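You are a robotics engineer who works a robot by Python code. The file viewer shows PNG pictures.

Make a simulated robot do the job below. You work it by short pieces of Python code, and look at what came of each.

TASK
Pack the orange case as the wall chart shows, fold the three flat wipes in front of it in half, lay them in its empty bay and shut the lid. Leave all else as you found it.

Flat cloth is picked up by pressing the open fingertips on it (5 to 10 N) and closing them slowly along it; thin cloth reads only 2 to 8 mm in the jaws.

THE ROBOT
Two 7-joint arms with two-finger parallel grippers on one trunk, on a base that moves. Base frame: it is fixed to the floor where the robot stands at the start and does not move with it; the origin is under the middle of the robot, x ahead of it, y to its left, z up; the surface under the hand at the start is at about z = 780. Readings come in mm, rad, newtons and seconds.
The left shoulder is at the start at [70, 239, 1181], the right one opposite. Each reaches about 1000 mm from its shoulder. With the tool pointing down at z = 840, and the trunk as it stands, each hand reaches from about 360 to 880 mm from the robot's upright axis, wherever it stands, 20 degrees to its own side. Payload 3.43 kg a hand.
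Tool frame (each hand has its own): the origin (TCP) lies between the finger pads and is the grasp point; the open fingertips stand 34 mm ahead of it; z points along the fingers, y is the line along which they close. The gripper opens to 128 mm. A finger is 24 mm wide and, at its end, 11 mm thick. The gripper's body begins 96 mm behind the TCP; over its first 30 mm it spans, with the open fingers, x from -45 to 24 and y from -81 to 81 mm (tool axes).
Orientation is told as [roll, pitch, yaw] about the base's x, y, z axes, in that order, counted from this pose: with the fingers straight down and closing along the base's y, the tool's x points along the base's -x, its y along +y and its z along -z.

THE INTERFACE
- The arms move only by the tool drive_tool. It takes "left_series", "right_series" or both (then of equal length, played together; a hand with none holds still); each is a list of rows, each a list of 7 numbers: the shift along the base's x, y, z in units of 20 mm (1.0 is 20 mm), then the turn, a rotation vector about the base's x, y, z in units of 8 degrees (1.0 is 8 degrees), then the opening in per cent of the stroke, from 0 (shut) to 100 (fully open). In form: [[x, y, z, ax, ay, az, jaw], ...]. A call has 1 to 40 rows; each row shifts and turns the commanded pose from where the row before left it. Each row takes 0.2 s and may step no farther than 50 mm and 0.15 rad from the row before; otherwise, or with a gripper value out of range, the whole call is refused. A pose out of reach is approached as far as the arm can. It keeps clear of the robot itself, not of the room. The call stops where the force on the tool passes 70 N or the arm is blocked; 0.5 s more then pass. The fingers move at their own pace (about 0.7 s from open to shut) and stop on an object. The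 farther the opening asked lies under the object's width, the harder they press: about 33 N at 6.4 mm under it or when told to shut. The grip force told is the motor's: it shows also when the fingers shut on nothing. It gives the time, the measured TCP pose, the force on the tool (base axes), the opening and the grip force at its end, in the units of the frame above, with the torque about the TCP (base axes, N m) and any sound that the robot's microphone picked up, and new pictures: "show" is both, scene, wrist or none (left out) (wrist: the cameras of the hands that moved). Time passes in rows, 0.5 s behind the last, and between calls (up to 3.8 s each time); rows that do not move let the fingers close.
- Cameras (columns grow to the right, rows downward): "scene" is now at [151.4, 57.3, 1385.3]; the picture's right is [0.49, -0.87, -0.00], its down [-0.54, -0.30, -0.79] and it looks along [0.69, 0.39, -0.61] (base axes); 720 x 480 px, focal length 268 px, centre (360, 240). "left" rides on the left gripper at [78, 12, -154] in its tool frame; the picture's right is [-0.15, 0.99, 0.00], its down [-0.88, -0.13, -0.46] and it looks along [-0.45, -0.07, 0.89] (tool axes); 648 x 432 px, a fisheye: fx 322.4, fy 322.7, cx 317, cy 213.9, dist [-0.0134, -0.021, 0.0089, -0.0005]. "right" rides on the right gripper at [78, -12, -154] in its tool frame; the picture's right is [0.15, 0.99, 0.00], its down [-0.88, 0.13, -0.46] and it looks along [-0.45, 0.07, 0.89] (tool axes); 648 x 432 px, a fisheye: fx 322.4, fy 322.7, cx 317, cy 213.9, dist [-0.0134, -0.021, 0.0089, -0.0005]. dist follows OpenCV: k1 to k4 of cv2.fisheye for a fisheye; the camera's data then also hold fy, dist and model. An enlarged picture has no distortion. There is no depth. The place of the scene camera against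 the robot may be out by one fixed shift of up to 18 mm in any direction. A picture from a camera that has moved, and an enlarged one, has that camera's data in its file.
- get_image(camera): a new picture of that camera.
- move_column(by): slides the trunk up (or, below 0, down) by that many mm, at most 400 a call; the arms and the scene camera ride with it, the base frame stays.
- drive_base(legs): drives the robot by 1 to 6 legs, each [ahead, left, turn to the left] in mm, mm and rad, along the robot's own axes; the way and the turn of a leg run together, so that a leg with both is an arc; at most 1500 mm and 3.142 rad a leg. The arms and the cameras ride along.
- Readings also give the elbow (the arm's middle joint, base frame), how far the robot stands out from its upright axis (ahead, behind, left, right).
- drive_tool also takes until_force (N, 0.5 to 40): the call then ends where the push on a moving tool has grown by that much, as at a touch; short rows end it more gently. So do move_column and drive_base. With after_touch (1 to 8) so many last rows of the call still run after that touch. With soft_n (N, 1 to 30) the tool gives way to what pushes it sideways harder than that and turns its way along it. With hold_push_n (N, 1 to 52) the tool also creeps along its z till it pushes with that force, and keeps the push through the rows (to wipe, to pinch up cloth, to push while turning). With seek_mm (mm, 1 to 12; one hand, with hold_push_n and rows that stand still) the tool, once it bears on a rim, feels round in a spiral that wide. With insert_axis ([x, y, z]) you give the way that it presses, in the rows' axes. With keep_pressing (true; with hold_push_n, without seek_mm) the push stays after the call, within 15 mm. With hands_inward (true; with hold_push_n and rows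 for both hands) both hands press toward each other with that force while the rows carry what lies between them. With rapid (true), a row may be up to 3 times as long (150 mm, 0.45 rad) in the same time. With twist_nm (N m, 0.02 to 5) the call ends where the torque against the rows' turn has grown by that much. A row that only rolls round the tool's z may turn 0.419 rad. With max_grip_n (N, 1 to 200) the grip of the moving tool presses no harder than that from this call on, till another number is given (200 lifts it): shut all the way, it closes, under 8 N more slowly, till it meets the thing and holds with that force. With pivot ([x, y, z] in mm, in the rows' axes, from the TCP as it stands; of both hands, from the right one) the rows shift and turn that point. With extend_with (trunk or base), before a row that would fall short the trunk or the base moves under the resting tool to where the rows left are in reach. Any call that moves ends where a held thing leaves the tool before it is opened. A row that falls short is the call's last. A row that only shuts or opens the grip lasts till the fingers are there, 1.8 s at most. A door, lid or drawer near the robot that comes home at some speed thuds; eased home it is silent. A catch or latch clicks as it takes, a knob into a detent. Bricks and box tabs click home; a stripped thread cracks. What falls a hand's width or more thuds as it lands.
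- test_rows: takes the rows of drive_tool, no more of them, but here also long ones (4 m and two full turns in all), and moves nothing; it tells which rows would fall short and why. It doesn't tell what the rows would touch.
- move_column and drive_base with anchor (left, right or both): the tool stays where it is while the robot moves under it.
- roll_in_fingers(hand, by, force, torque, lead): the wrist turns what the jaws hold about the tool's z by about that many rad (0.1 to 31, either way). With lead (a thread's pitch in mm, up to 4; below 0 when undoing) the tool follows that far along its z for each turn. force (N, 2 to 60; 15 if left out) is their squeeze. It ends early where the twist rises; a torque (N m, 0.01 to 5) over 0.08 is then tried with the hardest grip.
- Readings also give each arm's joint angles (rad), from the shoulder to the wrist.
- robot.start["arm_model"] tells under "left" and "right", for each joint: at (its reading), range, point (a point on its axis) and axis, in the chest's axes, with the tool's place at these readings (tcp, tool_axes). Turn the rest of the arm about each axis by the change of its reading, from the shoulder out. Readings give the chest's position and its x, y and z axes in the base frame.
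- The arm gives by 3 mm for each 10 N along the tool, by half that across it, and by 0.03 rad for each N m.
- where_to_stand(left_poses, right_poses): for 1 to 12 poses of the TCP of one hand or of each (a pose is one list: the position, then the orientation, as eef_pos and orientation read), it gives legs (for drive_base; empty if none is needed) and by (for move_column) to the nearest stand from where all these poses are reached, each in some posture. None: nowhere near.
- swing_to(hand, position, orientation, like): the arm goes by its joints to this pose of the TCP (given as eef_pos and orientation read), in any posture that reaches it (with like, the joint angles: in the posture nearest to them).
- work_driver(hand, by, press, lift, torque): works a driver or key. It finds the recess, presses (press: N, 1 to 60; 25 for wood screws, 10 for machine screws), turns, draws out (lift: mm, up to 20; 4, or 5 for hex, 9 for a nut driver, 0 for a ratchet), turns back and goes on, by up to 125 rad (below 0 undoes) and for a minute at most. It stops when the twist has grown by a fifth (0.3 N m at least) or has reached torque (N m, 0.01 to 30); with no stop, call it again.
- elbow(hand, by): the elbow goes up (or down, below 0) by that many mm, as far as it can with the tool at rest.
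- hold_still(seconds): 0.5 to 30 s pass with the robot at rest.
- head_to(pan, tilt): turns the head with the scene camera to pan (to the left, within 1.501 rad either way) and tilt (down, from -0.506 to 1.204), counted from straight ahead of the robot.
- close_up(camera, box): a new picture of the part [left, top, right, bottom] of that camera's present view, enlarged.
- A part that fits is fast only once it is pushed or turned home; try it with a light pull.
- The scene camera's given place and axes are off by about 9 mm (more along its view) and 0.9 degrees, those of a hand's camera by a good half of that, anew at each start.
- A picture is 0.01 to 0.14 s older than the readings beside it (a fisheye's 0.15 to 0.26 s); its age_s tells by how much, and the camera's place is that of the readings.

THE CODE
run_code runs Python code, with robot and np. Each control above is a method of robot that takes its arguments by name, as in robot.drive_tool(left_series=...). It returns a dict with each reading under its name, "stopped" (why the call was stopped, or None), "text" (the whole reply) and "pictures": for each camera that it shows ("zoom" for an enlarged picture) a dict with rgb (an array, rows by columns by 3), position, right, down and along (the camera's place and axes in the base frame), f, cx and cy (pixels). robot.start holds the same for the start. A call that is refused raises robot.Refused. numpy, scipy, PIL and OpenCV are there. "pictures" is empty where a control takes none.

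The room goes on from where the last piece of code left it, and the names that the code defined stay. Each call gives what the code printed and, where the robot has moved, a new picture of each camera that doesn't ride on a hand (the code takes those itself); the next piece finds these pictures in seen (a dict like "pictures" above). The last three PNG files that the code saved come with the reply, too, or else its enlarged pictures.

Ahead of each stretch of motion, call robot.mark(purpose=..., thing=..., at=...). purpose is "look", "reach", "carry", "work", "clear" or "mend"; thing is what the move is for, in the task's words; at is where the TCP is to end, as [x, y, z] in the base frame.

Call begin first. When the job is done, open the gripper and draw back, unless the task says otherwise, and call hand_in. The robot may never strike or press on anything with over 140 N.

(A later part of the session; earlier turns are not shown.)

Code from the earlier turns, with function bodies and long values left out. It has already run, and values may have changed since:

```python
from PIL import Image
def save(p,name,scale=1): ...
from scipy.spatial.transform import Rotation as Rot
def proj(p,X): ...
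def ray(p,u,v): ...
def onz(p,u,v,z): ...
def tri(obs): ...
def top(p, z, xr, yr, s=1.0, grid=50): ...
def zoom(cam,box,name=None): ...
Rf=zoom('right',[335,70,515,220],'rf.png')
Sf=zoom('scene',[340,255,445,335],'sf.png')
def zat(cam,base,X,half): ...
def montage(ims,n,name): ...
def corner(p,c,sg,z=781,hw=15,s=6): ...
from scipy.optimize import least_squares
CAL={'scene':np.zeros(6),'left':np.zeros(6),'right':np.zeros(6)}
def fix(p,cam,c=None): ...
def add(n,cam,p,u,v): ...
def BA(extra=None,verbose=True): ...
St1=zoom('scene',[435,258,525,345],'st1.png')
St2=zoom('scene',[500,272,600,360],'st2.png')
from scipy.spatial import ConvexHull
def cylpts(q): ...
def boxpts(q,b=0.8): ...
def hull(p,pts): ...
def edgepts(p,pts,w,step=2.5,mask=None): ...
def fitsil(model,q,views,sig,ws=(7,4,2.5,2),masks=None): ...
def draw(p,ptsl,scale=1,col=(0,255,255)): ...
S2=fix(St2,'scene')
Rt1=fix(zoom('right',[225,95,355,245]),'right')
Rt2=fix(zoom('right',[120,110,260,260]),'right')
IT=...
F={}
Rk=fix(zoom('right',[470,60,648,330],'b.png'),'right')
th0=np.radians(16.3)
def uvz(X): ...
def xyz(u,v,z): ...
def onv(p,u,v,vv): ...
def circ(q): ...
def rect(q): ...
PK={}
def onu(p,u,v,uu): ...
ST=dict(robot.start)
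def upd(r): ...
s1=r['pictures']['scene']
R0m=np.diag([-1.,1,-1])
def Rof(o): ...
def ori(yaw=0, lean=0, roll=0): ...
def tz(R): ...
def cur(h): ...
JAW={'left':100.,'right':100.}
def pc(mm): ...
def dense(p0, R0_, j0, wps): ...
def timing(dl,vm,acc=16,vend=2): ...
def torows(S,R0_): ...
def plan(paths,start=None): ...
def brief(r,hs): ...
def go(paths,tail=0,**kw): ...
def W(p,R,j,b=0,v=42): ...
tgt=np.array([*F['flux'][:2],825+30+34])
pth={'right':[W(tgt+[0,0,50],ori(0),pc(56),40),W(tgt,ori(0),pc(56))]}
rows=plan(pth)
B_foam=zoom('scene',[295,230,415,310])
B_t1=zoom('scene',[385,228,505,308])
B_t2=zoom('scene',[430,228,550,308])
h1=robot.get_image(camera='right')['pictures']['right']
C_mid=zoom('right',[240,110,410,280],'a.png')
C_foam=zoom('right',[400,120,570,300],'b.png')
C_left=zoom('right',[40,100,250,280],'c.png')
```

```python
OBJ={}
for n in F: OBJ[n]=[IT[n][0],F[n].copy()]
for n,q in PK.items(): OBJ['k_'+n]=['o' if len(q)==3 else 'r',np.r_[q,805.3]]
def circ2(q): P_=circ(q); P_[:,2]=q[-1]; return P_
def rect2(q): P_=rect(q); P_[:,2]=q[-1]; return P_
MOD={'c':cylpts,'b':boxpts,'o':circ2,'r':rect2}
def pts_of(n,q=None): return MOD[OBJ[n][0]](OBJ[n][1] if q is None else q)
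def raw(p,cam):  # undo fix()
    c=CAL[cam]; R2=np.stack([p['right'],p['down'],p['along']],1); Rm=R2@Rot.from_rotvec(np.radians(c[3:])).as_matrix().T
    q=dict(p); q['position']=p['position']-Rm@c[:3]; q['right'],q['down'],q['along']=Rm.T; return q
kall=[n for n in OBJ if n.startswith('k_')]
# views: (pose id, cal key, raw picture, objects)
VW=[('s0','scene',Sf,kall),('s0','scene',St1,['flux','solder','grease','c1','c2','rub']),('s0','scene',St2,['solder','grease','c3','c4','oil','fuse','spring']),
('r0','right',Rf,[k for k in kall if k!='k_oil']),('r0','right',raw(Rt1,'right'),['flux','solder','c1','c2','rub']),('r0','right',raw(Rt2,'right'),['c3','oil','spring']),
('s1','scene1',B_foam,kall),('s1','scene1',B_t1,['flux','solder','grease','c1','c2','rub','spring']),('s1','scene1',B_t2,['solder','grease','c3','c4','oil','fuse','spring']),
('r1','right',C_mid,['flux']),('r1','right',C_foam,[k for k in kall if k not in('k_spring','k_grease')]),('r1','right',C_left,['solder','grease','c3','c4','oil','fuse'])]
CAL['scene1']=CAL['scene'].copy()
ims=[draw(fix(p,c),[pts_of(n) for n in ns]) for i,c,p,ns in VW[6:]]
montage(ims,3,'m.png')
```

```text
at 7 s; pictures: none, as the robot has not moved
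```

View /workdir/runs/start0/m.png

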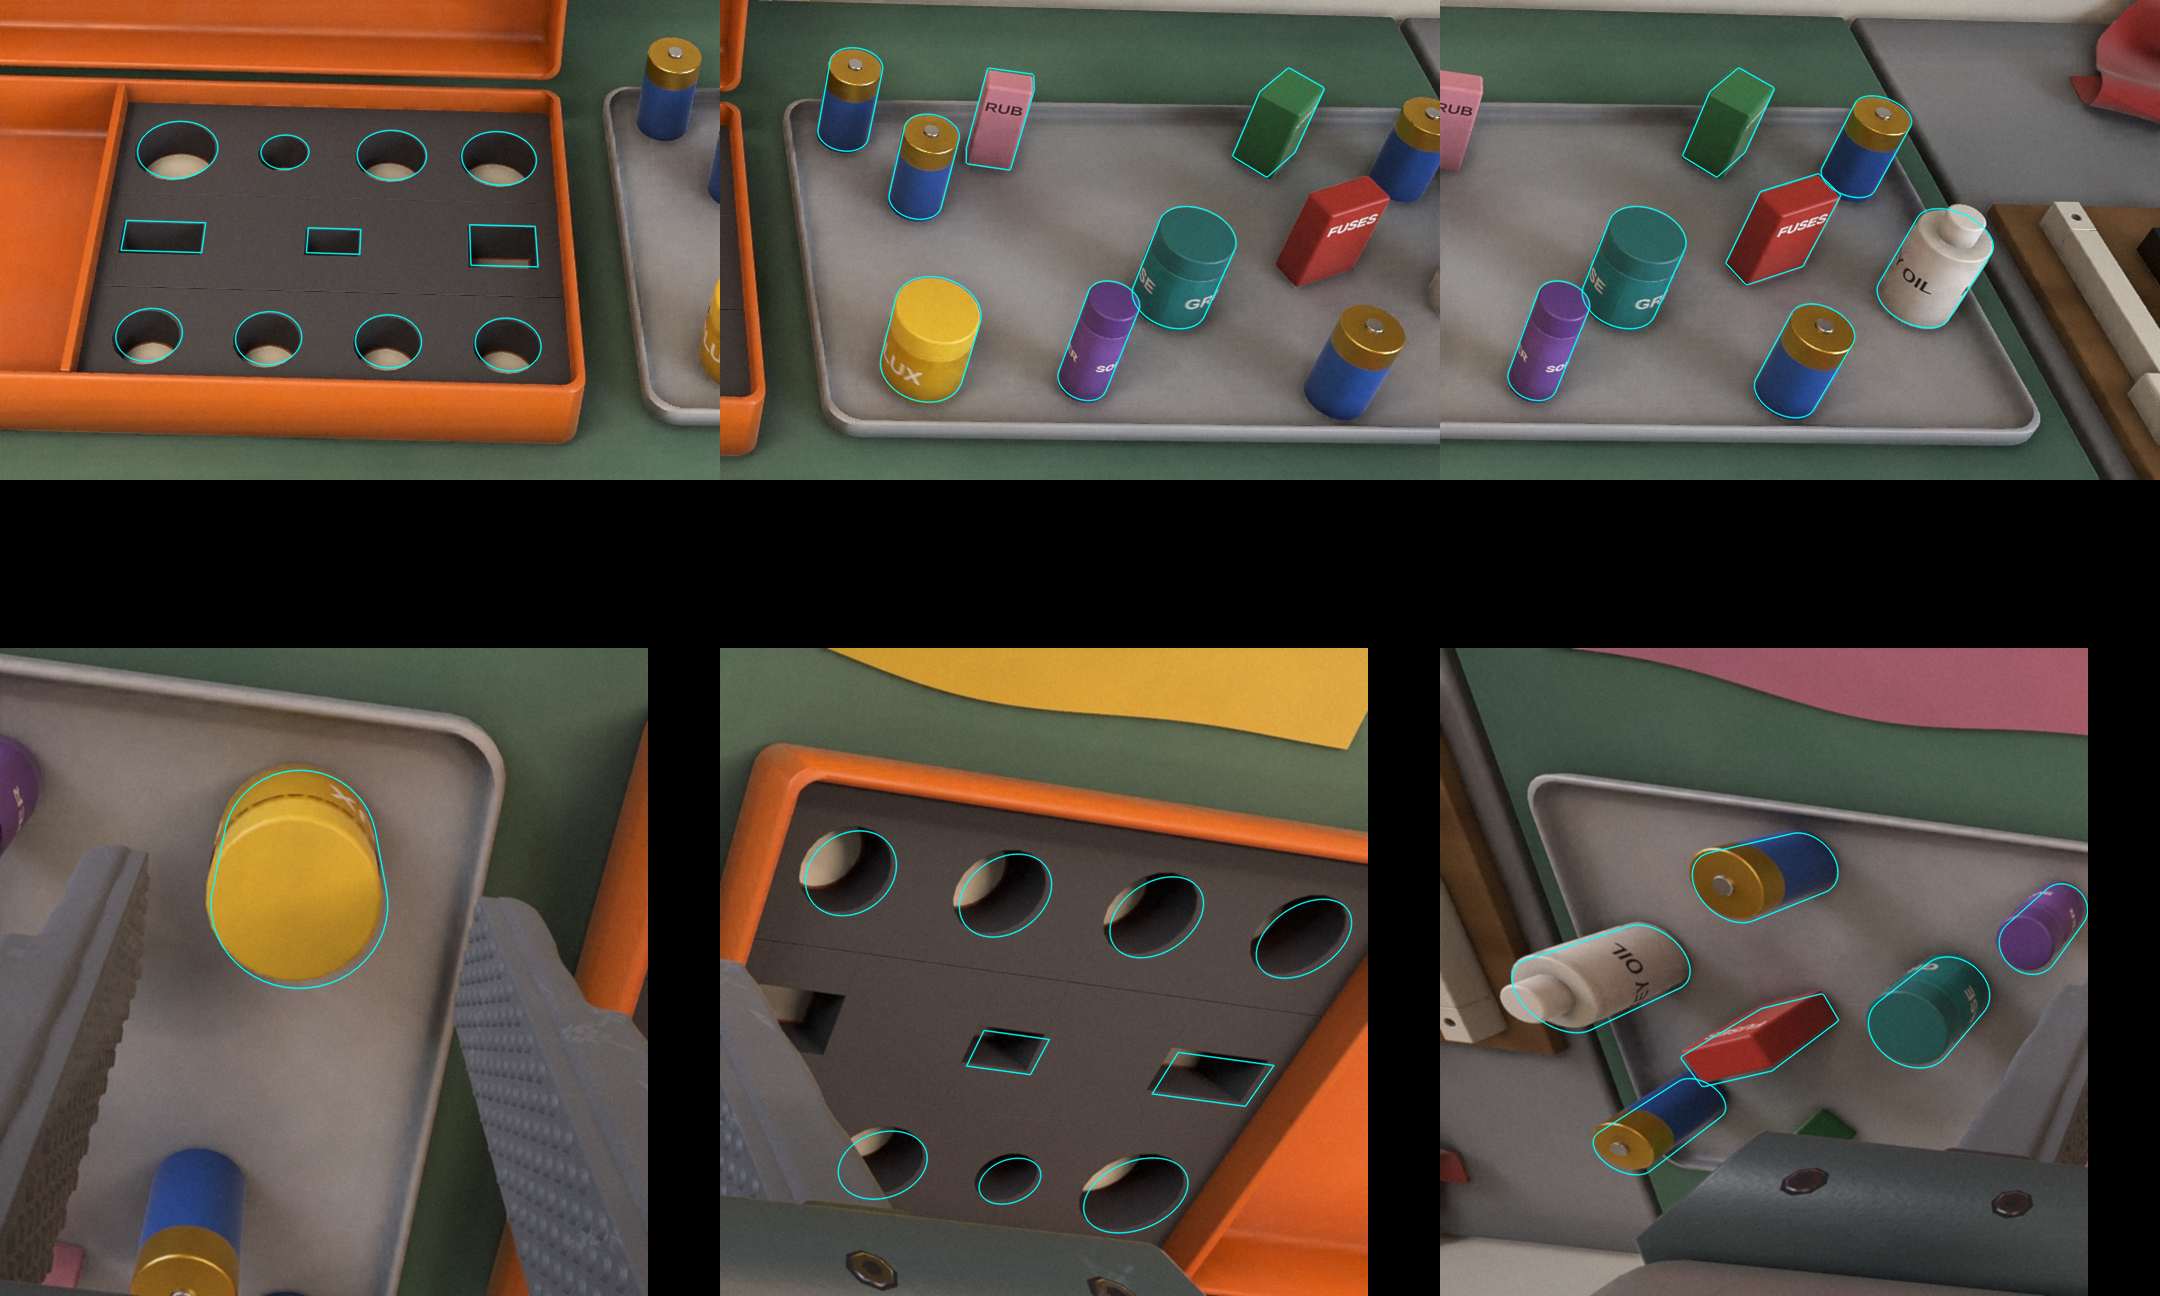

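```python
POSE={}
def vfix(v,cal=None,pose=None):
    cal=cal or CAL; pose=pose or POSE
    return fix(fix(v[2],v[1],cal[v[1]]),v[1],pose.get(v[0],np.zeros(6)))
def assoc(p,pts,w):
    E=edgepts(p,pts,w,step=5)
    if len(E)==0: return None
    uv=proj(p,pts); h=ConvexHull(uv); k=np.argmax(E@h.equations[:,:2].T+h.equations[:,2],1)
    i,j=h.simplices[k].T; d=uv[j]-uv[i]; t=np.clip(((E-uv[i])*d).sum(1)/np.maximum((d*d).sum(1),1e-9),0,1)
    return E,h.equations[k,:2],i,j,t
TIPS=[]  # (raw pic, tcp pos, Rot, gap, (u,v) of -y tip, (u,v) of +y tip)
def gfit(ws=(8,4,2.5),verbose=True):
    names=[n for n in OBJ if any(n in v[3] for v in VW)]; cals=sorted({v[1] for v in VW}); poses=sorted({v[0] for v in VW if v[1] in('right','left')})
    for w in ws:
        A=[(vi,n,assoc(vfix(v),pts_of(n),w)) for vi,v in enumerate(VW) for n in v[3]]; A=[a for a in A if a[2] is not None]
        x0=np.concatenate([CAL[c] for c in cals]+[POSE.get(p,np.zeros(6)) for p in poses]+[OBJ[n][1] for n in names])
        def unpack(x):
            i=0; c={};ps={};o={}
            for k in cals: c[k]=x[i:i+6]; i+=6
            for k in poses: ps[k]=x[i:i+6]; i+=6
            for n in names: m=len(OBJ[n][1]); o[n]=x[i:i+m]; i+=m
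            return c,ps,o
        def res(x):
            c,ps,o=unpack(x); cams=[vfix(v,c,ps) for v in VW]; PT={n:pts_of(n,o[n]) for n in names}; r=[]
            for vi,n,(E,N,i,j,t) in A:
                X=PT[n][i]*(1-t[:,None])+PT[n][j]*t[:,None]; e=((proj(cams[vi],X)-E)*N).sum(1)/0.8
                r.append(np.sign(e)*np.sqrt(np.log1p(e*e))*0.6)
            for k in cals: r.append(c[k]/([20,20,20,1,1,1] if k.startswith('scene') else [2.5,2.5,3.5,.35,.35,.35]))
            for k in poses: r.append(ps[k]/([.8,.8,.6,.12,.12,.12] if k=='r0' else [.4,.4,.4,.07,.07,.07]))
            zf=np.array([o[n][-1] for n in names if n[:2]=='k_']); r.append((zf-zf.mean())/0.1)
            z0=np.array([o[n][-2] for n in names if n[:2]!='k_']); r.append((z0-z0.mean())/0.2); r.append([(z0.mean()-784.2)/3])
            for (p,pos,R,gap,a,b) in TIPS:
                q=fix(p,'right',c['right']); T=[]
                for uv in (a,b):
                    d=R.inv().apply(ray(q,*uv))*[-1,1,-1]; oo=R.inv().apply(q['position']-pos)*[-1,1,-1]; T.append(oo+d*(33.5-oo[2])/d[2])
                r.append([(T[0][1]+T[1][1])/2/0.3,(T[0][0]-T[1][0])/0.5,((T[0][0]+T[1][0])/2-11.5)/1.0])
            return np.concatenate(r)
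        s=least_squares(res,x0,max_nfev=8,x_scale='jac'); c,ps,o=unpack(s.x)
        for k in c: CAL[k]=c[k].copy()
        for k in ps: POSE[k]=ps[k].copy()
        for n in o: OBJ[n][1]=o[n].copy()
    if verbose:
        print('cost',s.cost)
        for k in cals: print(k,CAL[k].round(2))
        for k in poses: print(k,POSE[k].round(2))
        for n in names: print(n,OBJ[n][1].round(1),uvz([*OBJ[n][1][:2],0])[:2].round(1))
import time; t_=time.time(); gfit(); print(time.time()-t_)
pos,R=cur('right'); q=fix(C_mid,'right')
for uv in [(148,206),(478,250)]:
    d=R.inv().apply(ray(q,*uv))*[-1,1,-1]; oo=R.inv().apply(q['position']-pos)*[-1,1,-1]; print('tip',(oo+d*(34-oo[2])/d[2]).round(1),oo.round(1))
montage([draw(vfix(v),[pts_of(n) for n in v[3]]) for v in VW[9:]],3,'m2.png')
```

```text
cost 224.0983475021376
right [ 0.24  2.63 -2.12  0.13 -0.42 -0.03]
scene [ 2.82 23.94 11.38 -1.05  0.6  -1.23]
scene1 [ 3.56 23.3  12.51 -1.03  0.61 -1.23]
r0 [-0.57  0.15  0.01  0.05 -0.04  0.02]
r1 [ 0.15  0.03 -0.03 -0.01 -0.   -0.01]
flux [611.    9.9  18.  782.4 823.2] [ 589.2 -162. ]
solder [626.5 -58.5  10.5 782.4 837.6] [ 584.9 -232. ]
grease [685.7 -93.5  16.5 782.3 827.8] [ 631.9 -282.2]
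c1 [746.1  68.7  12.6 782.2 829.2] [ 735.4 -143.5]
c2 [711.4  27.   12.7 782.3 828.7] [ 690.3 -173.8]
c3 [ 654.4 -164.9   12.7  782.2  828.2] [ 581.8 -342. ]
c4 [ 800.1 -199.9   12.7  782.3  828.5] [ 711.8 -416.4]
oil [ 728.8 -224.6   15.9  782.4  827.7] [ 636.5 -420.1]
fuse [ 729.5 -158.5   38.3   33.4   15.3  782.2  831.7] [ 655.7 -356.9]
spring [ 799.1 -136.4   62.8   27.8   21.1  782.2  827. ] [ 728.7 -355.2]
rub [751.6  -3.8   6.5  21.8  13.  782.2 836.4] [ 720.4 -214.6]
k_P1 [526.2 253.3  14.  803.5] [576.1  95.4]
k_P2 [540.5 204.4  14.  803.5] [576.1  44.5]
k_P3 [554.8 155.6  14.  803.5] [576.2  -6.4]
k_P4 [569.1 106.7  14.  803.5] [576.2 -57.3]
k_flux [631.5 284.1  18.9 803.5] [685.8  95.4]
k_solder [646.  235.4  11.3 803.5] [686.1  44.6]
k_oil [660.2 186.5  16.4 803.5] [686.   -6.3]
k_grease [674.4 137.6  17.7 803.5] [685.9 -57.2]
k_fuse [578.9 268.8  16.2  35.9  17.8 803.6] [631.1  95.5]
k_rub [600.4 195.5  16.1  23.9  14.7 803.5] [631.2  19.1]
k_spring [621.9 122.2  16.4  29.8  24.  803.5] [631.2 -57.3]
17.19991374015808
tip [ 14.3 -27.7  34. ] [  77.6  -11.  -156.5]
tip [14.7 29.8 34. ] [  77.6  -11.  -156.5]
at 7 s; pictures: m2.png
```

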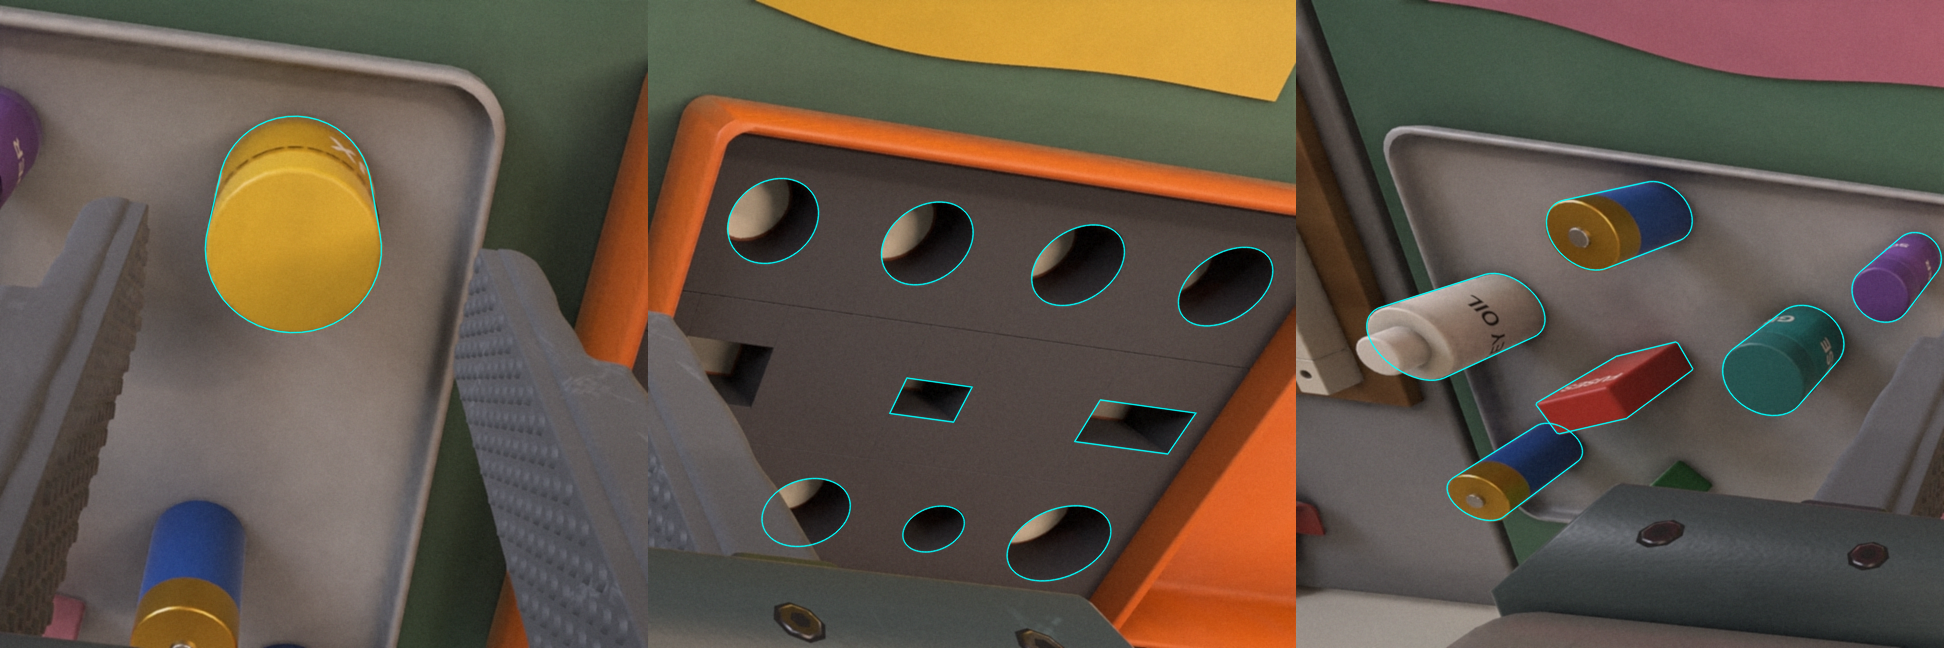

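```python
TIPS.append((C_mid,pos,R,57.1,(148,206),(478,250)))
gfit(ws=(3,))
CF=vfix(VW[10]); BF=vfix(VW[6]); RFv=vfix(VW[3]); SFv=vfix(VW[0])
# pocket floor: bottom corner of rect pockets ; rim and divider
for n,o in {'rim_in_FR':[(CF,88,125),(BF,571,385),(RFv,68,208),(SFv,596,419)],'divB':[(BF,122,86),(RFv,502,503),(SFv,178,39)],'divF':[(BF,66,369),(SFv,87,312),(RFv,556,141)]}.items():
    X,e=tri(o); print(n,uvz(X).round(1),np.round(e,1))
def axis_z(p,u,v,xy):
    d=ray(p,u,v); o=p['position']; t=((np.array(xy)-o[:2])@d[:2])/(d[:2]@d[:2]); return (o+d*t).round(1)
print(axis_z(CF,270,387,pts_of('k_rub')[3][:2]),axis_z(CF,476,418,pts_of('k_fuse')[3][:2]),pts_of('k_fuse'))
```

```text
cost 236.05679677836787
right [-1.02  4.76 -1.55  0.1  -0.46  0.07]
scene [ 3.88 22.09 12.91 -1.04  0.67 -1.15]
scene1 [ 4.13 21.26 14.   -1.02  0.67 -1.15]
r0 [-0.15  0.26  0.06  0.04 -0.02  0.03]
r1 [ 0.06 -0.03 -0.06  0.   -0.01 -0.01]
flux [613.6   9.4  18.  782.8 823.7] [ 591.6 -163.2]
solder [629.  -59.   10.5 782.8 838.1] [ 587.1 -233.2]
grease [688.1 -94.1  16.5 782.7 828.3] [ 634.  -283.4]
c1 [748.9  68.   12.6 782.7 829.7] [ 737.9 -144.9]
c2 [714.   26.3  12.6 782.8 829.2] [ 692.7 -175.1]
c3 [ 656.7 -165.5   12.7  782.7  828.6] [ 583.8 -343.1]
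c4 [ 802.4 -200.7   12.8  782.7  828.9] [ 713.8 -417.9]
oil [ 731.  -225.2   15.9  782.9  828.2] [ 638.4 -421.3]
fuse [ 731.9 -159.2   38.3   33.5   15.3  782.7  832.1] [ 657.7 -358.2]
spring [ 801.5 -137.3   62.6   27.8   21.1  782.7  827.5] [ 730.7 -356.7]
rub [754.3  -4.6   6.2  21.8  12.9 782.7 836.9] [ 722.7 -216.1]
k_P1 [529.2 253.   14.  804. ] [579.   94.3]
k_P2 [543.5 204.1  14.  804. ] [578.9  43.4]
k_P3 [557.7 155.2  14.  804. ] [578.9  -7.5]
k_P4 [571.9 106.4  14.  804. ] [578.8 -58.4]
k_flux [634.6 283.7  18.9 804. ] [688.7  94.1]
k_solder [649.  234.9  11.3 804. ] [688.9  43.3]
k_oil [663.2 185.9  16.4 804. ] [688.7  -7.7]
k_grease [677.3 137.1  17.7 804. ] [688.6 -58.6]
k_fuse [582.  268.4  16.1  36.   17.8 804. ] [634.   94.3]
k_rub [603.4 195.1  15.9  23.9  14.7 804. ] [633.9  17.9]
k_spring [624.7 121.7  16.3  29.8  24.1 804. ] [633.8 -58.5]
rim_in_FR [549.5 -83.  818.3] [1.6 0.7 0.8 1.7]
divB [718.7 122.3 816.8] [0.4 0.2 0.3]
divF [551.8 122.2 817.3] [0.2 0.3 0.6]
[607.1 208.6 780. ] [584.5 288.3 781.8] [[578.48118902 248.66670303 804.04511036]
 [595.56993191 253.60794082 804.04511036]
 [568.49037769 283.2188564  804.04511036]
 [585.57912059 288.16009419 804.04511036]]
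at 7 s; pictures: none, as the robot has not moved
```

```python
def ixy(n): return OBJ[n][1][:2].copy()
def itop(n): return OBJ[n][1][-1]
def ibot(n): return OBJ[n][1][-2]
def fl(p): return [float(round(x,1)) for x in p]
HOLD={}
def tcp_for(n,R,depth,xy=None):
    # the point on the part's axis at fingertip level lies 'depth' under its top
    xy=ixy(n) if xy is None else xy
    return np.array([*xy,itop(n)-depth])-34*tz(R)
def grip(h='right',n=15,j=0):
    r=upd(robot.drive_tool(**{h+'_series':[[0,0,0,0,0,0,j]]},max_grip_n=n)); JAW[h]=j; brief(r,[h]); return r
def hold(n):
    pos,R=cur('right'); HOLD.update(n=n,off=R.inv().apply(np.array([*ixy(n),ibot(n)])-pos),R=R)
    o=HOLD['off']; print('off (tool-ish)',o.round(1)); o[1]=0 if abs(o[1])<4 else o[1]
def tcp_hold(R,xy,zb): return np.array([*xy,zb])-R.apply(HOLD['off'])
n='flux'; Rg=ori(0); g=tcp_for(n,Rg,10)
robot.mark(purpose='reach',thing='flux jar',at=fl(g))
r=go({'right':[W(g,Rg,pc(50),0,25)]})
grip(); hold(n)
```

```text
t=8.5 stop=None
 right uvz=[ 591.6 -163.6  848. ] o=[0.004, 0.002, 0.285] F=[0.5, 0.4, 0.5] gap=49.9 gF=0.0 elb=[ 434. -464. 1127.] right joints allow a turn about the tool's z of: [5.061, -1.047]
t=9.8 stop=None
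 right uvz=[ 591.5 -163.5  848.2] o=[0.0, 0.005, 0.284] F=[0.7, 0.5, 0.7] gap=34.8 gF=12.7 elb=[ 435. -463. 1127.] right joints allow a turn about the tool's z of: [5.061, -1.047]
off (tool-ish) [  0.4   0.3 -65.4]
at 10 s; pictures: scene
```

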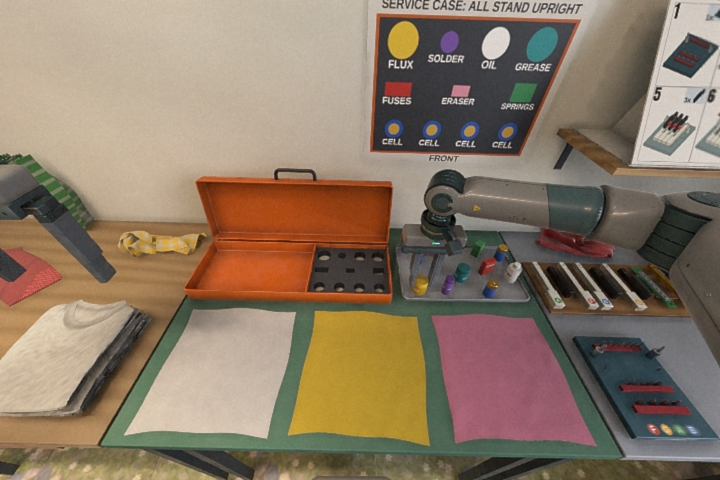

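```python
def carry(k,Rp,zc=850,zb=816,label=None,mid=None):
    pos,R=cur('right'); b=pos+R.apply(HOLD['off']); kxy=ixy(k)
    end=tcp_hold(Rp,kxy,zb)
    robot.mark(purpose='carry',thing=label,at=fl(tcp_hold(Rp,kxy,783)))
    w=[W(tcp_hold(R,b[:2],zc),R,0,22,30)]+(mid or [])+[W(tcp_hold(Rp,kxy,zc),Rp,0,20,42),W(end,Rp,0,0,18)]
    t=robot.test_rows(**plan({'right':w}))
    if 'every row is in reach' not in t['text']: print(t['text']); return None
    return go({'right':w})
def held_q(n=None):
    n=n or HOLD['n']; pos,R=cur('right'); b=pos+R.apply(HOLD['off']); q=OBJ[n][1].copy(); h=q[-1]-q[-2]
    q[:2]=b[:2]; q[-2]=b[2]; q[-1]=b[2]+h
    if OBJ[n][0]=='b': q[2]=np.degrees(ST['right_orientation'][2])
    return q
def look_held(k,name='a.png'):
    base=fix(robot.get_image(camera='right')['pictures']['right'],'right'); q=held_q(); n=HOLD['n']
    p=fix(zat('right',base,[*q[:2],q[-2]],62),'right')
    sb=fix(robot.get_image(camera='scene')['pictures']['scene'],'scene1')
    s=fix(zat('scene',sb,[*q[:2],q[-2]+5],36),'scene1')
    montage([draw(x,[pts_of(n,q)]+[pts_of(kk) for kk in kall]) for x in (p,s)],2,name)
    return p,s,q
r=carry('k_flux',ori(0),zc=842,label='flux jar')
if r: p,s,q=look_held('k_flux')
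```

```text
t=12.7 stop=None
 right uvz=[689.   94.6 881.3] o=[0.003, -0.003, 0.284] F=[1.0, -0.4, 0.0] gap=34.8 gF=12.9 elb=[ 497. -189. 1144.] right joints allow a turn about the tool's z of: [5.061, -0.873]
at 13 s; pictures: scene, a.png
```

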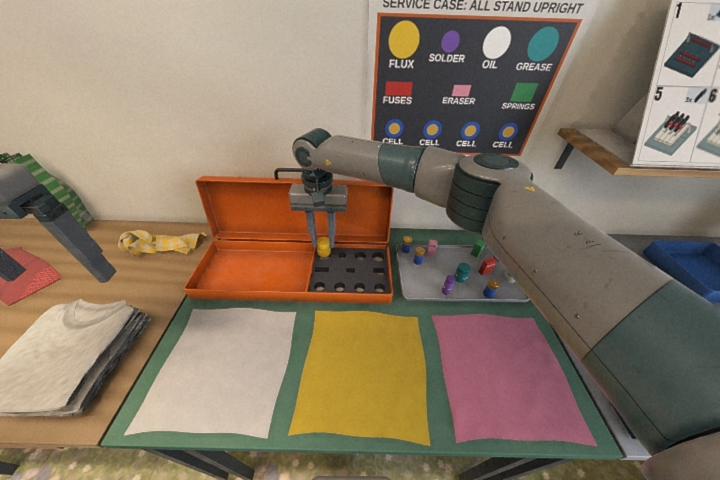

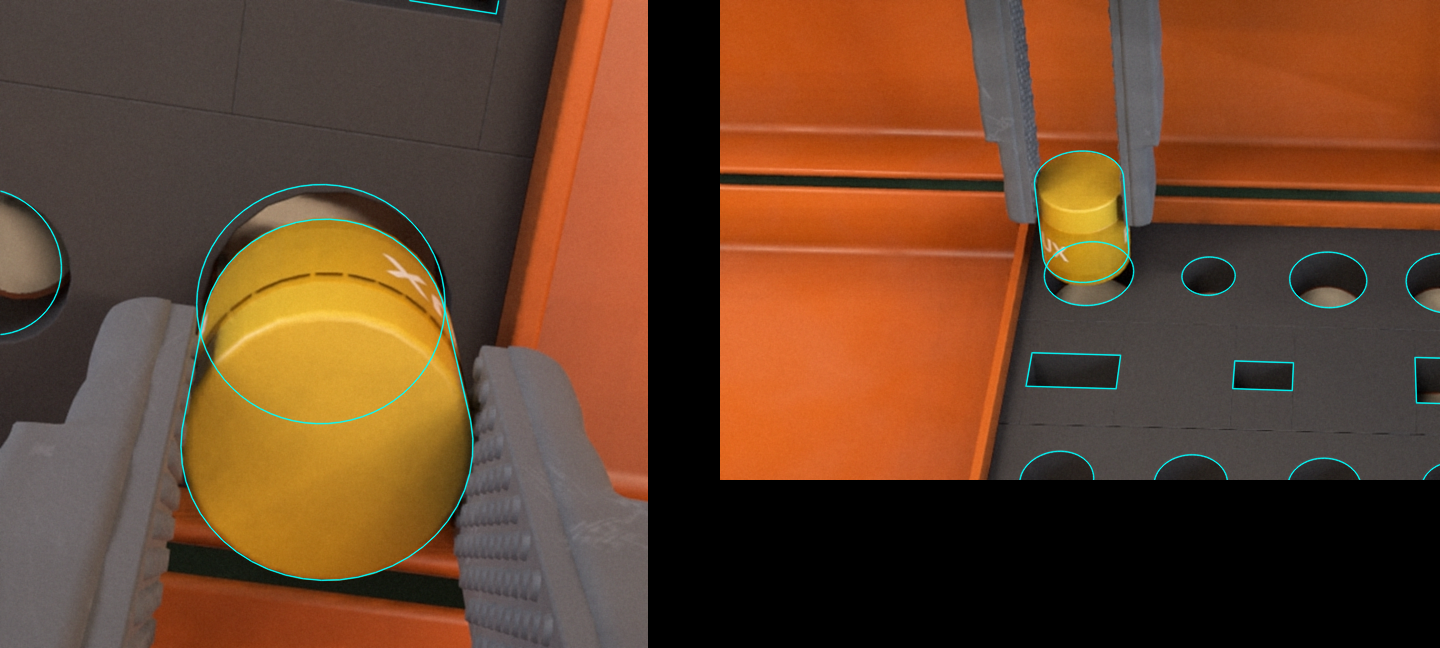

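```python
def finger_pts(h='right',m=1.5):
    pos,R=cur(h); g=ST[h+'_finger_gap']/2; out=[]
    for s in(-1,1):
        out.append(np.array([pos+R.apply(R0m@np.array([x,s*y,z])) for x in(-12-m,12+m) for y,z in((g-0.5,34+m),(g+12+m,34+m),(g+20+m,10),(g+22,-96),(g-0.5,-96))]))
    return out
def inside(p,ptsl,pad):
    eqs=[hull(p,x)[1] for x in ptsl]
    return lambda s: any(np.max(e[:,:2]@s+e[:,2])<pad for e in eqs)
def fit_shift(p,models,mask,ws,sig=(3,3,0.01)):
    d=np.zeros(3); tot=0
    for w in ws:
        E=[edgepts(p,m+d,w,step=3,mask=mask) for m in models]
        def res(x):
            r=[np.max(e@hull(p,m+x)[1][:,:2].T+hull(p,m+x)[1][:,2],1)/0.8 for m,e in zip(models,E) if len(e)]
            return np.concatenate(r+[x/np.array(sig)])
        s=least_squares(res,d+1e-3,loss='cauchy'); d=s.x; tot=(len(s.fun)-3,round(float(np.mean(np.abs(s.fun)<1.5)),2))
    return d,tot
DONE={}
def lineup(k,name='a.png'):
    base=fix(robot.get_image(camera='right')['pictures']['right'],'right'); q=held_q(); n=HOLD['n']
    p=fix(zat('right',base,[*q[:2],q[-2]],85),'right'); hp=pts_of(n,q); fp=finger_pts()
    free=[kk for kk in kall if kk not in DONE and np.linalg.norm(ixy(kk)-ixy(k))<85]
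    occ=[hp]+fp+list(DONE.values())
    dk,tk=fit_shift(p,[pts_of(kk) for kk in free],inside(p,occ,4),(10,5,3))
    di,ti=fit_shift(p,[hp],inside(p,fp,2),(8,4,3))
    corr=np.r_[ixy(k),0]+dk-(np.r_[q[:2],0]+di); corr[2]=0
    print('pocket shift',uvz(dk).round(2),tk,'part shift',uvz(di).round(2),ti,'corr',uvz(corr).round(2))
    sb=fix(robot.get_image(camera='scene')['pictures']['scene'],'scene1')
    s=fix(zat('scene',sb,[*q[:2],q[-2]+5],40),'scene1')
    montage([draw(p,[hp+di]+[pts_of(kk)+dk for kk in free]),draw(s,[hp+di-dk]+[pts_of(kk) for kk in free])],2,name)
    return corr,dk,di
corr,dk,di=lineup('k_flux')
```

```text
pocket shift [ 1.03  1.06 -0.01] (302, 0.84) part shift [ 0.05 -0.14  0.  ] (131, 0.69) corr [0.05 0.53 0.  ]
at 13 s; pictures: a.png
```

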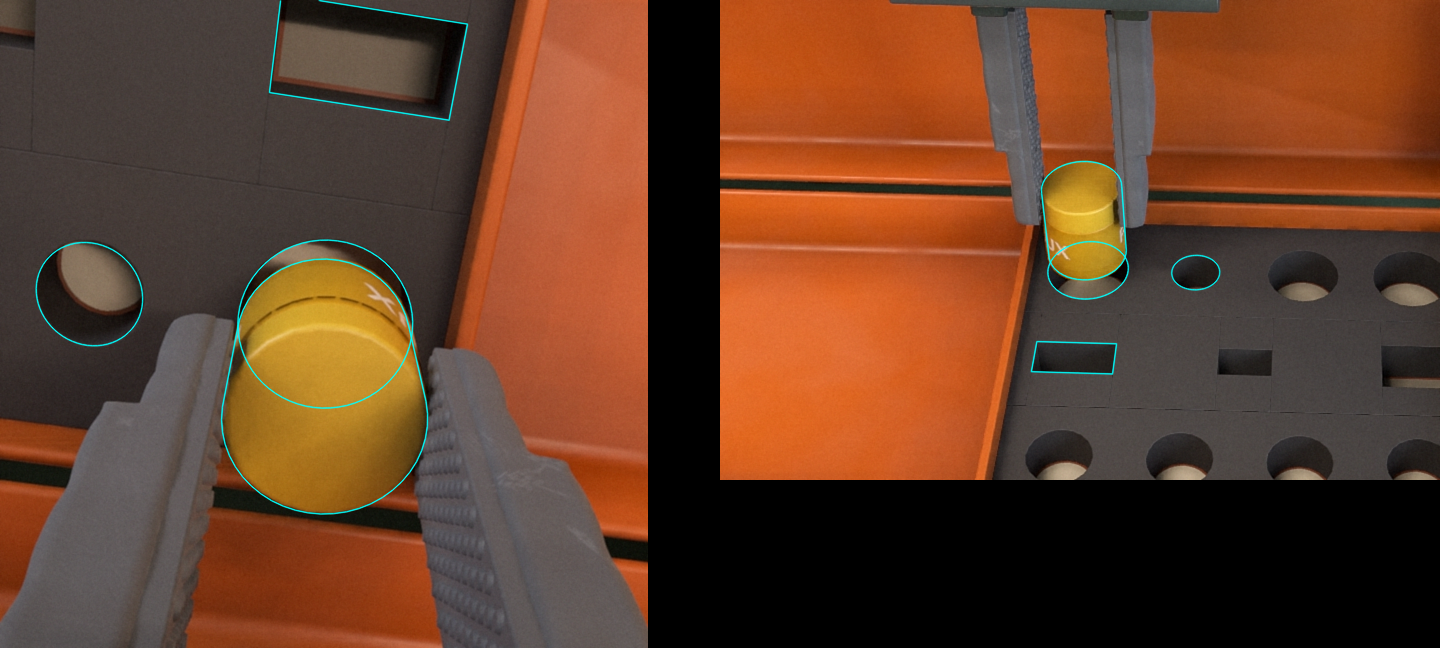

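```python
def insert(corr,zb,Rp=None,uf=5):
    pos,R=cur('right'); Rp=Rp or R; b=pos+R.apply(HOLD['off'])+corr
    return go({'right':[W(tcp_hold(Rp,b[:2],809),Rp,0,3,5),W(tcp_hold(Rp,b[:2],zb),Rp,0,0,5)]},until_force=uf)
r=insert(corr,787.5,ori(0)); print(held_q())
```

```text
t=14.8 stop=stopped in row 6 (right hand): the force on the tool changed by as much as was asked; the commanded pose now lies on the row's line, as far along as the tool got
 right uvz=[689.5  94.9 853.9] o=[0.003, 0.0, 0.284] F=[0.4, 0.1, 1.6] gap=34.8 gF=12.9 elb=[ 495. -185. 1128.] right joints allow a turn about the tool's z of: [5.061, -0.873] stopped in row 6 (right hand): the force on the tool changed by as much as was asked; the commanded pose now lies on the row's line, as far along as the tool got
[635.45685663 284.90840632  17.9646814  788.54623203 829.39837554]
at 15 s; pictures: scene
```

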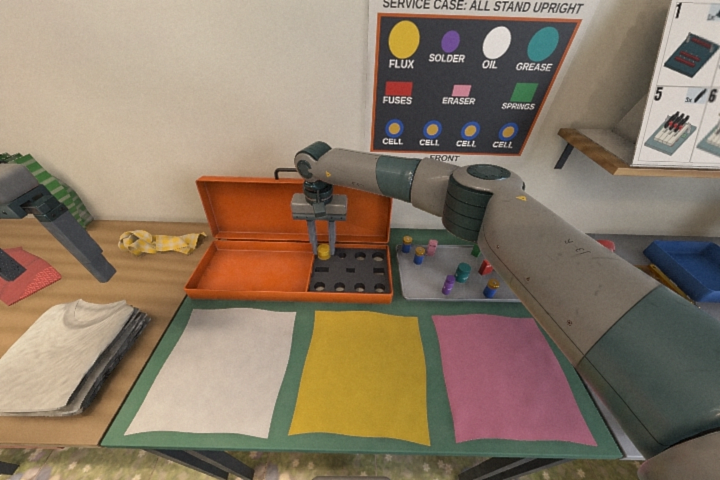

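```python
print(ST['right_torque'])
p,s,q=look_held('k_flux')
```

```text
[-0.09, 0.13, 0.01]
at 15 s; pictures: a.png
```

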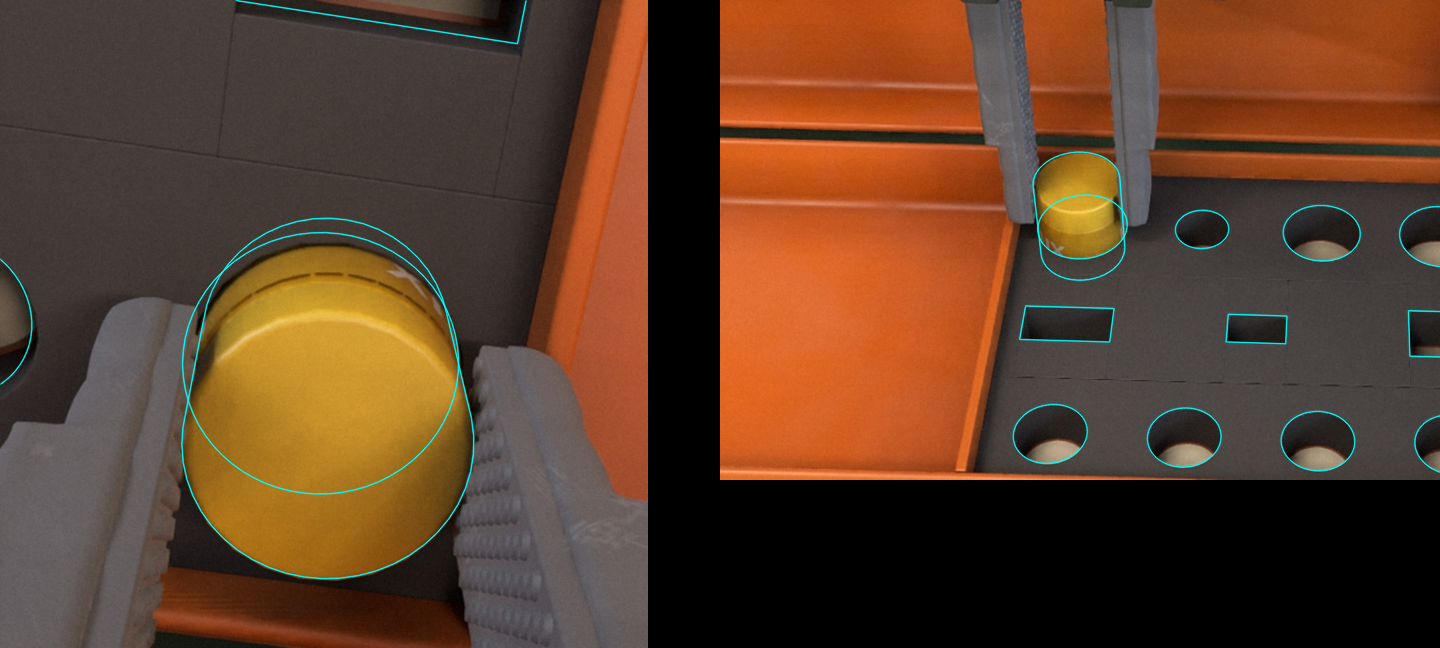

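```python
def release(k,label,w,up=0):
    n=HOLD['n']; pos,R=cur('right')
    robot.mark(purpose='clear',thing=label,at=fl(pos+[0,0,up]))
    r=upd(robot.drive_tool(right_series=[[0,0,up/20,0,0,0,pc(w)]])); JAW['right']=pc(w); brief(r,['right'])
    q=OBJ[n][1].copy(); q[:2]=ixy(k); hh=q[-1]-q[-2]; q[-2]=783; q[-1]=783+hh
    if OBJ[n][0]=='b': q[2]=16.2
    DONE[k]=pts_of(n,q)
def reach(n,Rg,depth,w,label,ztip=862,mid=None,dry=False):
    pos,R=cur('right'); g=tcp_for(n,Rg,depth); tip=pos+34*tz(R); gt=g+34*tz(Rg)
    w_=[W(pos+[0,0,ztip-tip[2]],R,JAW['right'],18,30)]+(mid or [])+[W(g+[0,0,ztip-gt[2]+6],Rg,pc(w),20,42),W(g,Rg,pc(w),0,20)]
    t=robot.test_rows(**plan({'right':w_}))
    if 'every row is in reach' not in t['text'] or dry: print(t['text']); return None
    robot.mark(purpose='reach',thing=label,at=fl(g))
    return go({'right':w_})
def seat(name='b.png'):
    sb=fix(robot.get_image(camera='scene')['pictures']['scene'],'scene1')
    s=fix(zat('scene',sb,xyz(634,18,815),40),'scene1'); Image.fromarray(draw(s,list(DONE.values()),1.4)).save(name); return s
release('k_flux','flux jar',44,1)
r=reach('solder',ori(0),18,38,'solder tube')
s=seat()
zoom('right',[230,110,420,300],'a.png');
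```

```text
t=15.4 stop=None
 right uvz=[688.6  96.1 854.7] o=[0.002, 0.002, 0.284] F=[0.1, 0.3, 0.3] gap=43.7 gF=0.1 elb=[ 495. -184. 1128.] right joints allow a turn about the tool's z of: [5.061, -0.873]
t=18.7 stop=None
 right uvz=[ 586.5 -234.4  854.9] o=[-0.007, -0.002, 0.286] F=[0.2, 0.0, 0.3] gap=37.9 gF=0.0 elb=[ 399. -515. 1137.] right joints allow a turn about the tool's z of: [5.061, -0.873]
at 19 s; pictures: scene, b.png, a.png
```

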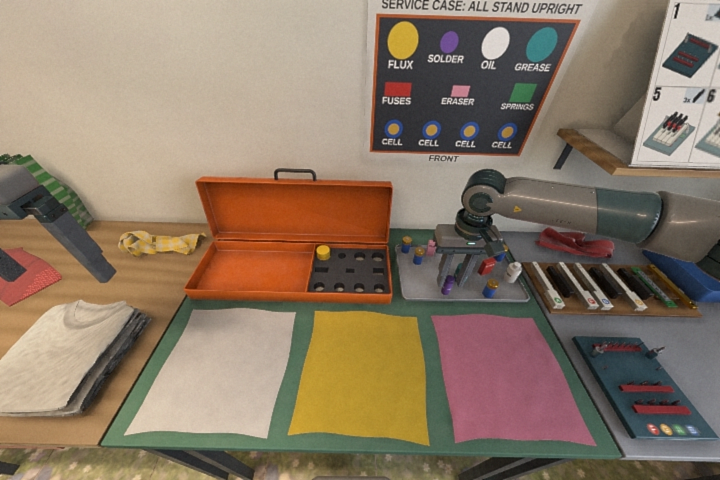

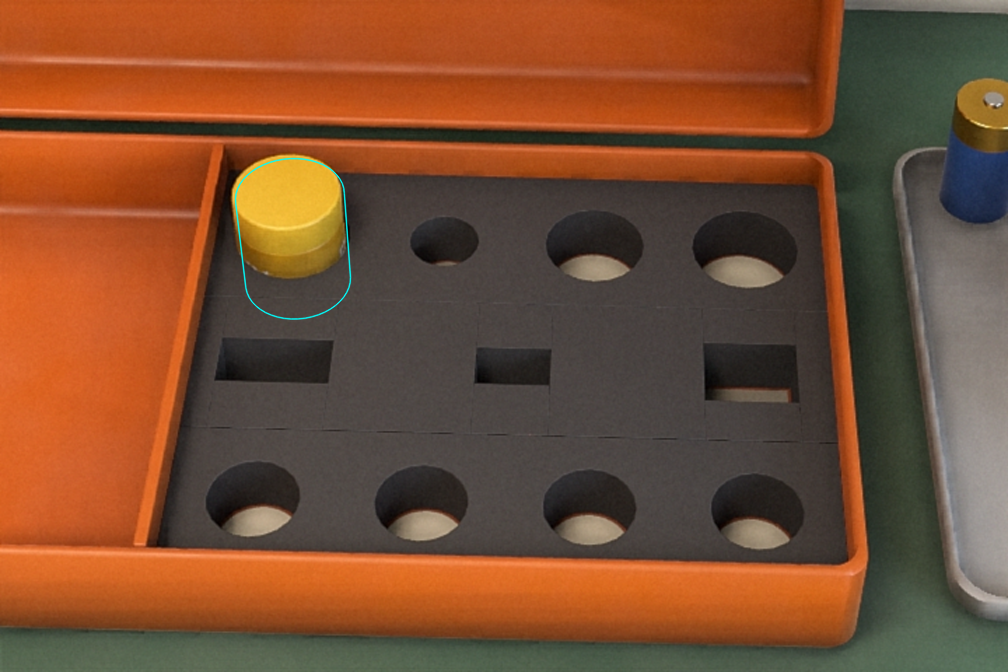

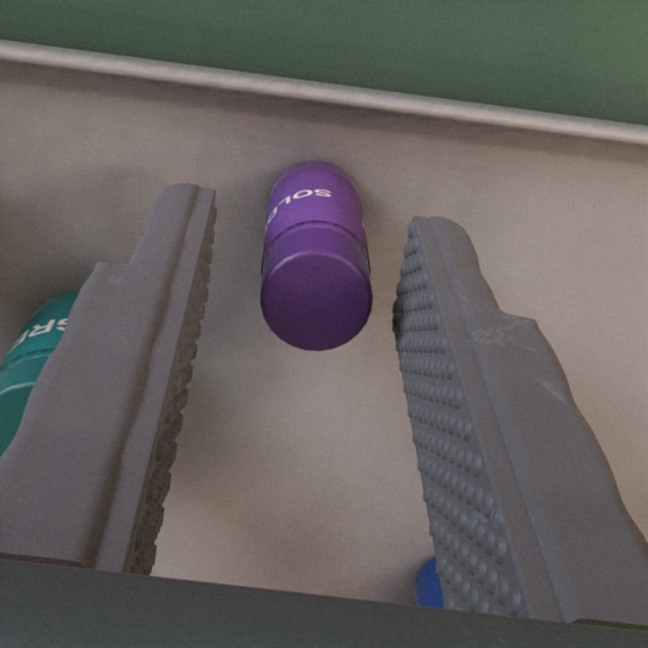

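```python
grip(); hold('solder')
r=carry('k_solder',ori(0),zc=848,label='solder tube')
if r: corr,dk,di=lineup('k_solder')
```

```text
t=20.2 stop=None
 right uvz=[ 587.2 -234.2  854.5] o=[-0.003, 0.002, 0.286] F=[0.3, 0.5, 0.5] gap=20.2 gF=12.9 elb=[ 399. -514. 1137.] right joints allow a turn about the tool's z of: [5.061, -0.873]
off (tool-ish) [  0.1   1.2 -71.7]
t=23.1 stop=None
 right uvz=[688.6  44.1 887.7] o=[-0.002, -0.002, 0.285] F=[0.2, 0.5, 0.2] gap=20.2 gF=13.0 elb=[ 500. -241. 1148.] right joints allow a turn about the tool's z of: [5.061, -0.873]
pocket shift [ 0.53  1.07 -0.81] (417, 0.9) part shift [0.26 0.58 0.  ] (88, 0.77) corr [ 0.35 -0.17  0.  ]
at 23 s; pictures: scene, a.png
```

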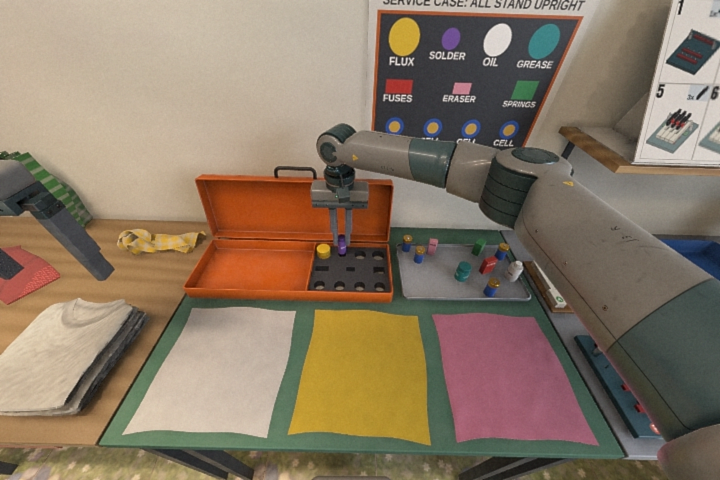

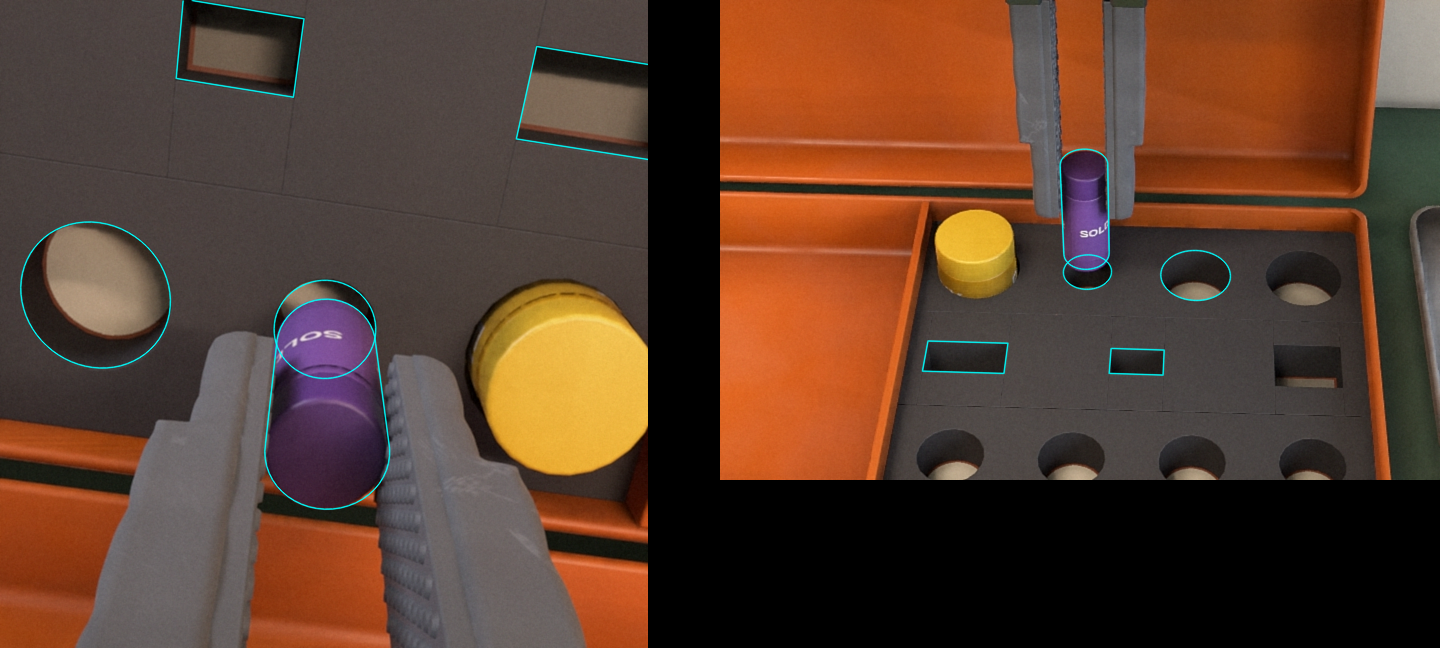

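```python
r=insert(corr,781.5,ori(0),uf=4); print(held_q().round(1))
print(uvz(onu(fix(s1,'scene1'),559,129,846)).round(0))
sb=fix(seen['scene'],'scene1')
for uv in [(616,167),(615,174)]:
    X,e=tri([(sb,*uv),(Rk,100/1.5,604/1.5)]); print(uvz(X).round(0),np.round(e,1))
Image.fromarray(seen['scene']['rgb'][100:220,540:720]).resize((900,600),Image.LANCZOS).save('b.png')
```

```text
t=25.5 stop=stopped in row 8 (right hand): the force on the tool changed by as much as was asked; the commanded pose now lies on the row's line, as far along as the tool got
 right uvz=[688.9  43.6 855.4] o=[-0.002, 0.0, 0.285] F=[0.3, 0.1, 1.6] gap=20.2 gF=12.9 elb=[ 499. -239. 1129.] right joints allow a turn about the tool's z of: [5.061, -0.873] stopped in row 8 (right hand): the force on the tool changed by as much as was asked; the commanded pose now lies on the row's line, as far along as the tool got
[649.1 235.1  10.5 783.7 839. ]
[ 846. -496. 1116.]
[ 636. -489. 1110.] [5.8 5.8]
[ 640. -501. 1100.] [0.1 0.1]
at 25 s; pictures: scene, b.png
```

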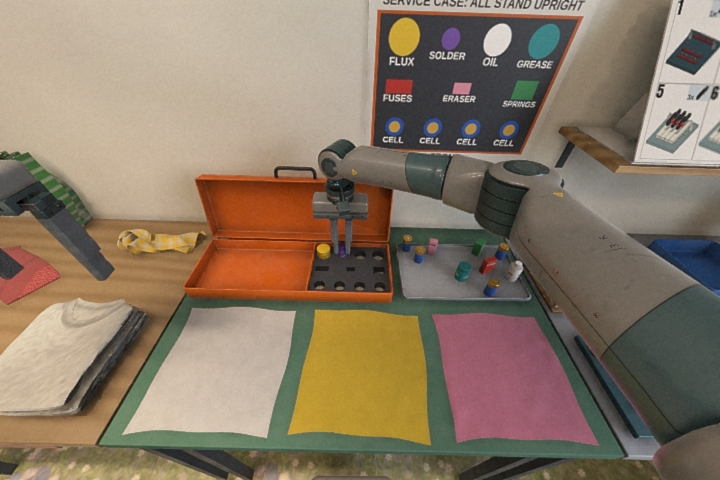

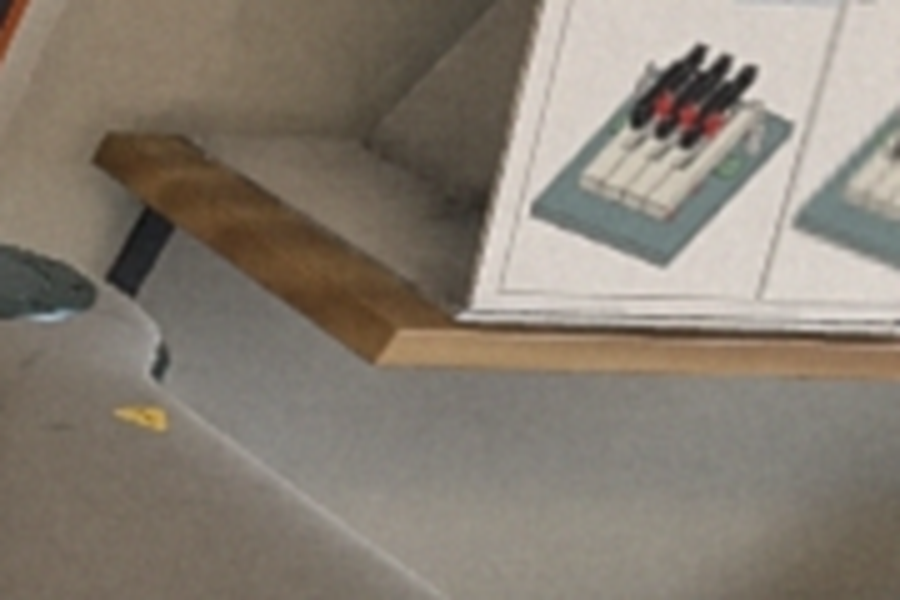

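```python
release('k_solder','solder tube',28,0.5)
r=reach('oil',ori(-10,18),15,45,'oil bottle',ztip=866)
s=seat()
zoom('right',[230,110,420,300],'a.png');
```

```text
t=26.2 stop=None
 right uvz=[689.1  43.1 855.9] o=[0.005, 0.0, 0.284] F=[0.4, 0.0, 0.1] gap=28.1 gF=0.1 elb=[ 499. -241. 1129.] right joints allow a turn about the tool's z of: [5.061, -0.873]
t=30.3 stop=None
 right uvz=[ 628.5 -420.6  846. ] o=[-0.003, -0.319, 0.11] F=[1.2, -0.4, 0.6] gap=46.1 gF=0.1 elb=[ 289. -609. 1140.] right joints allow a turn about the tool's z of: [5.236, -0.873]
at 30 s; pictures: scene, b.png, a.png
```

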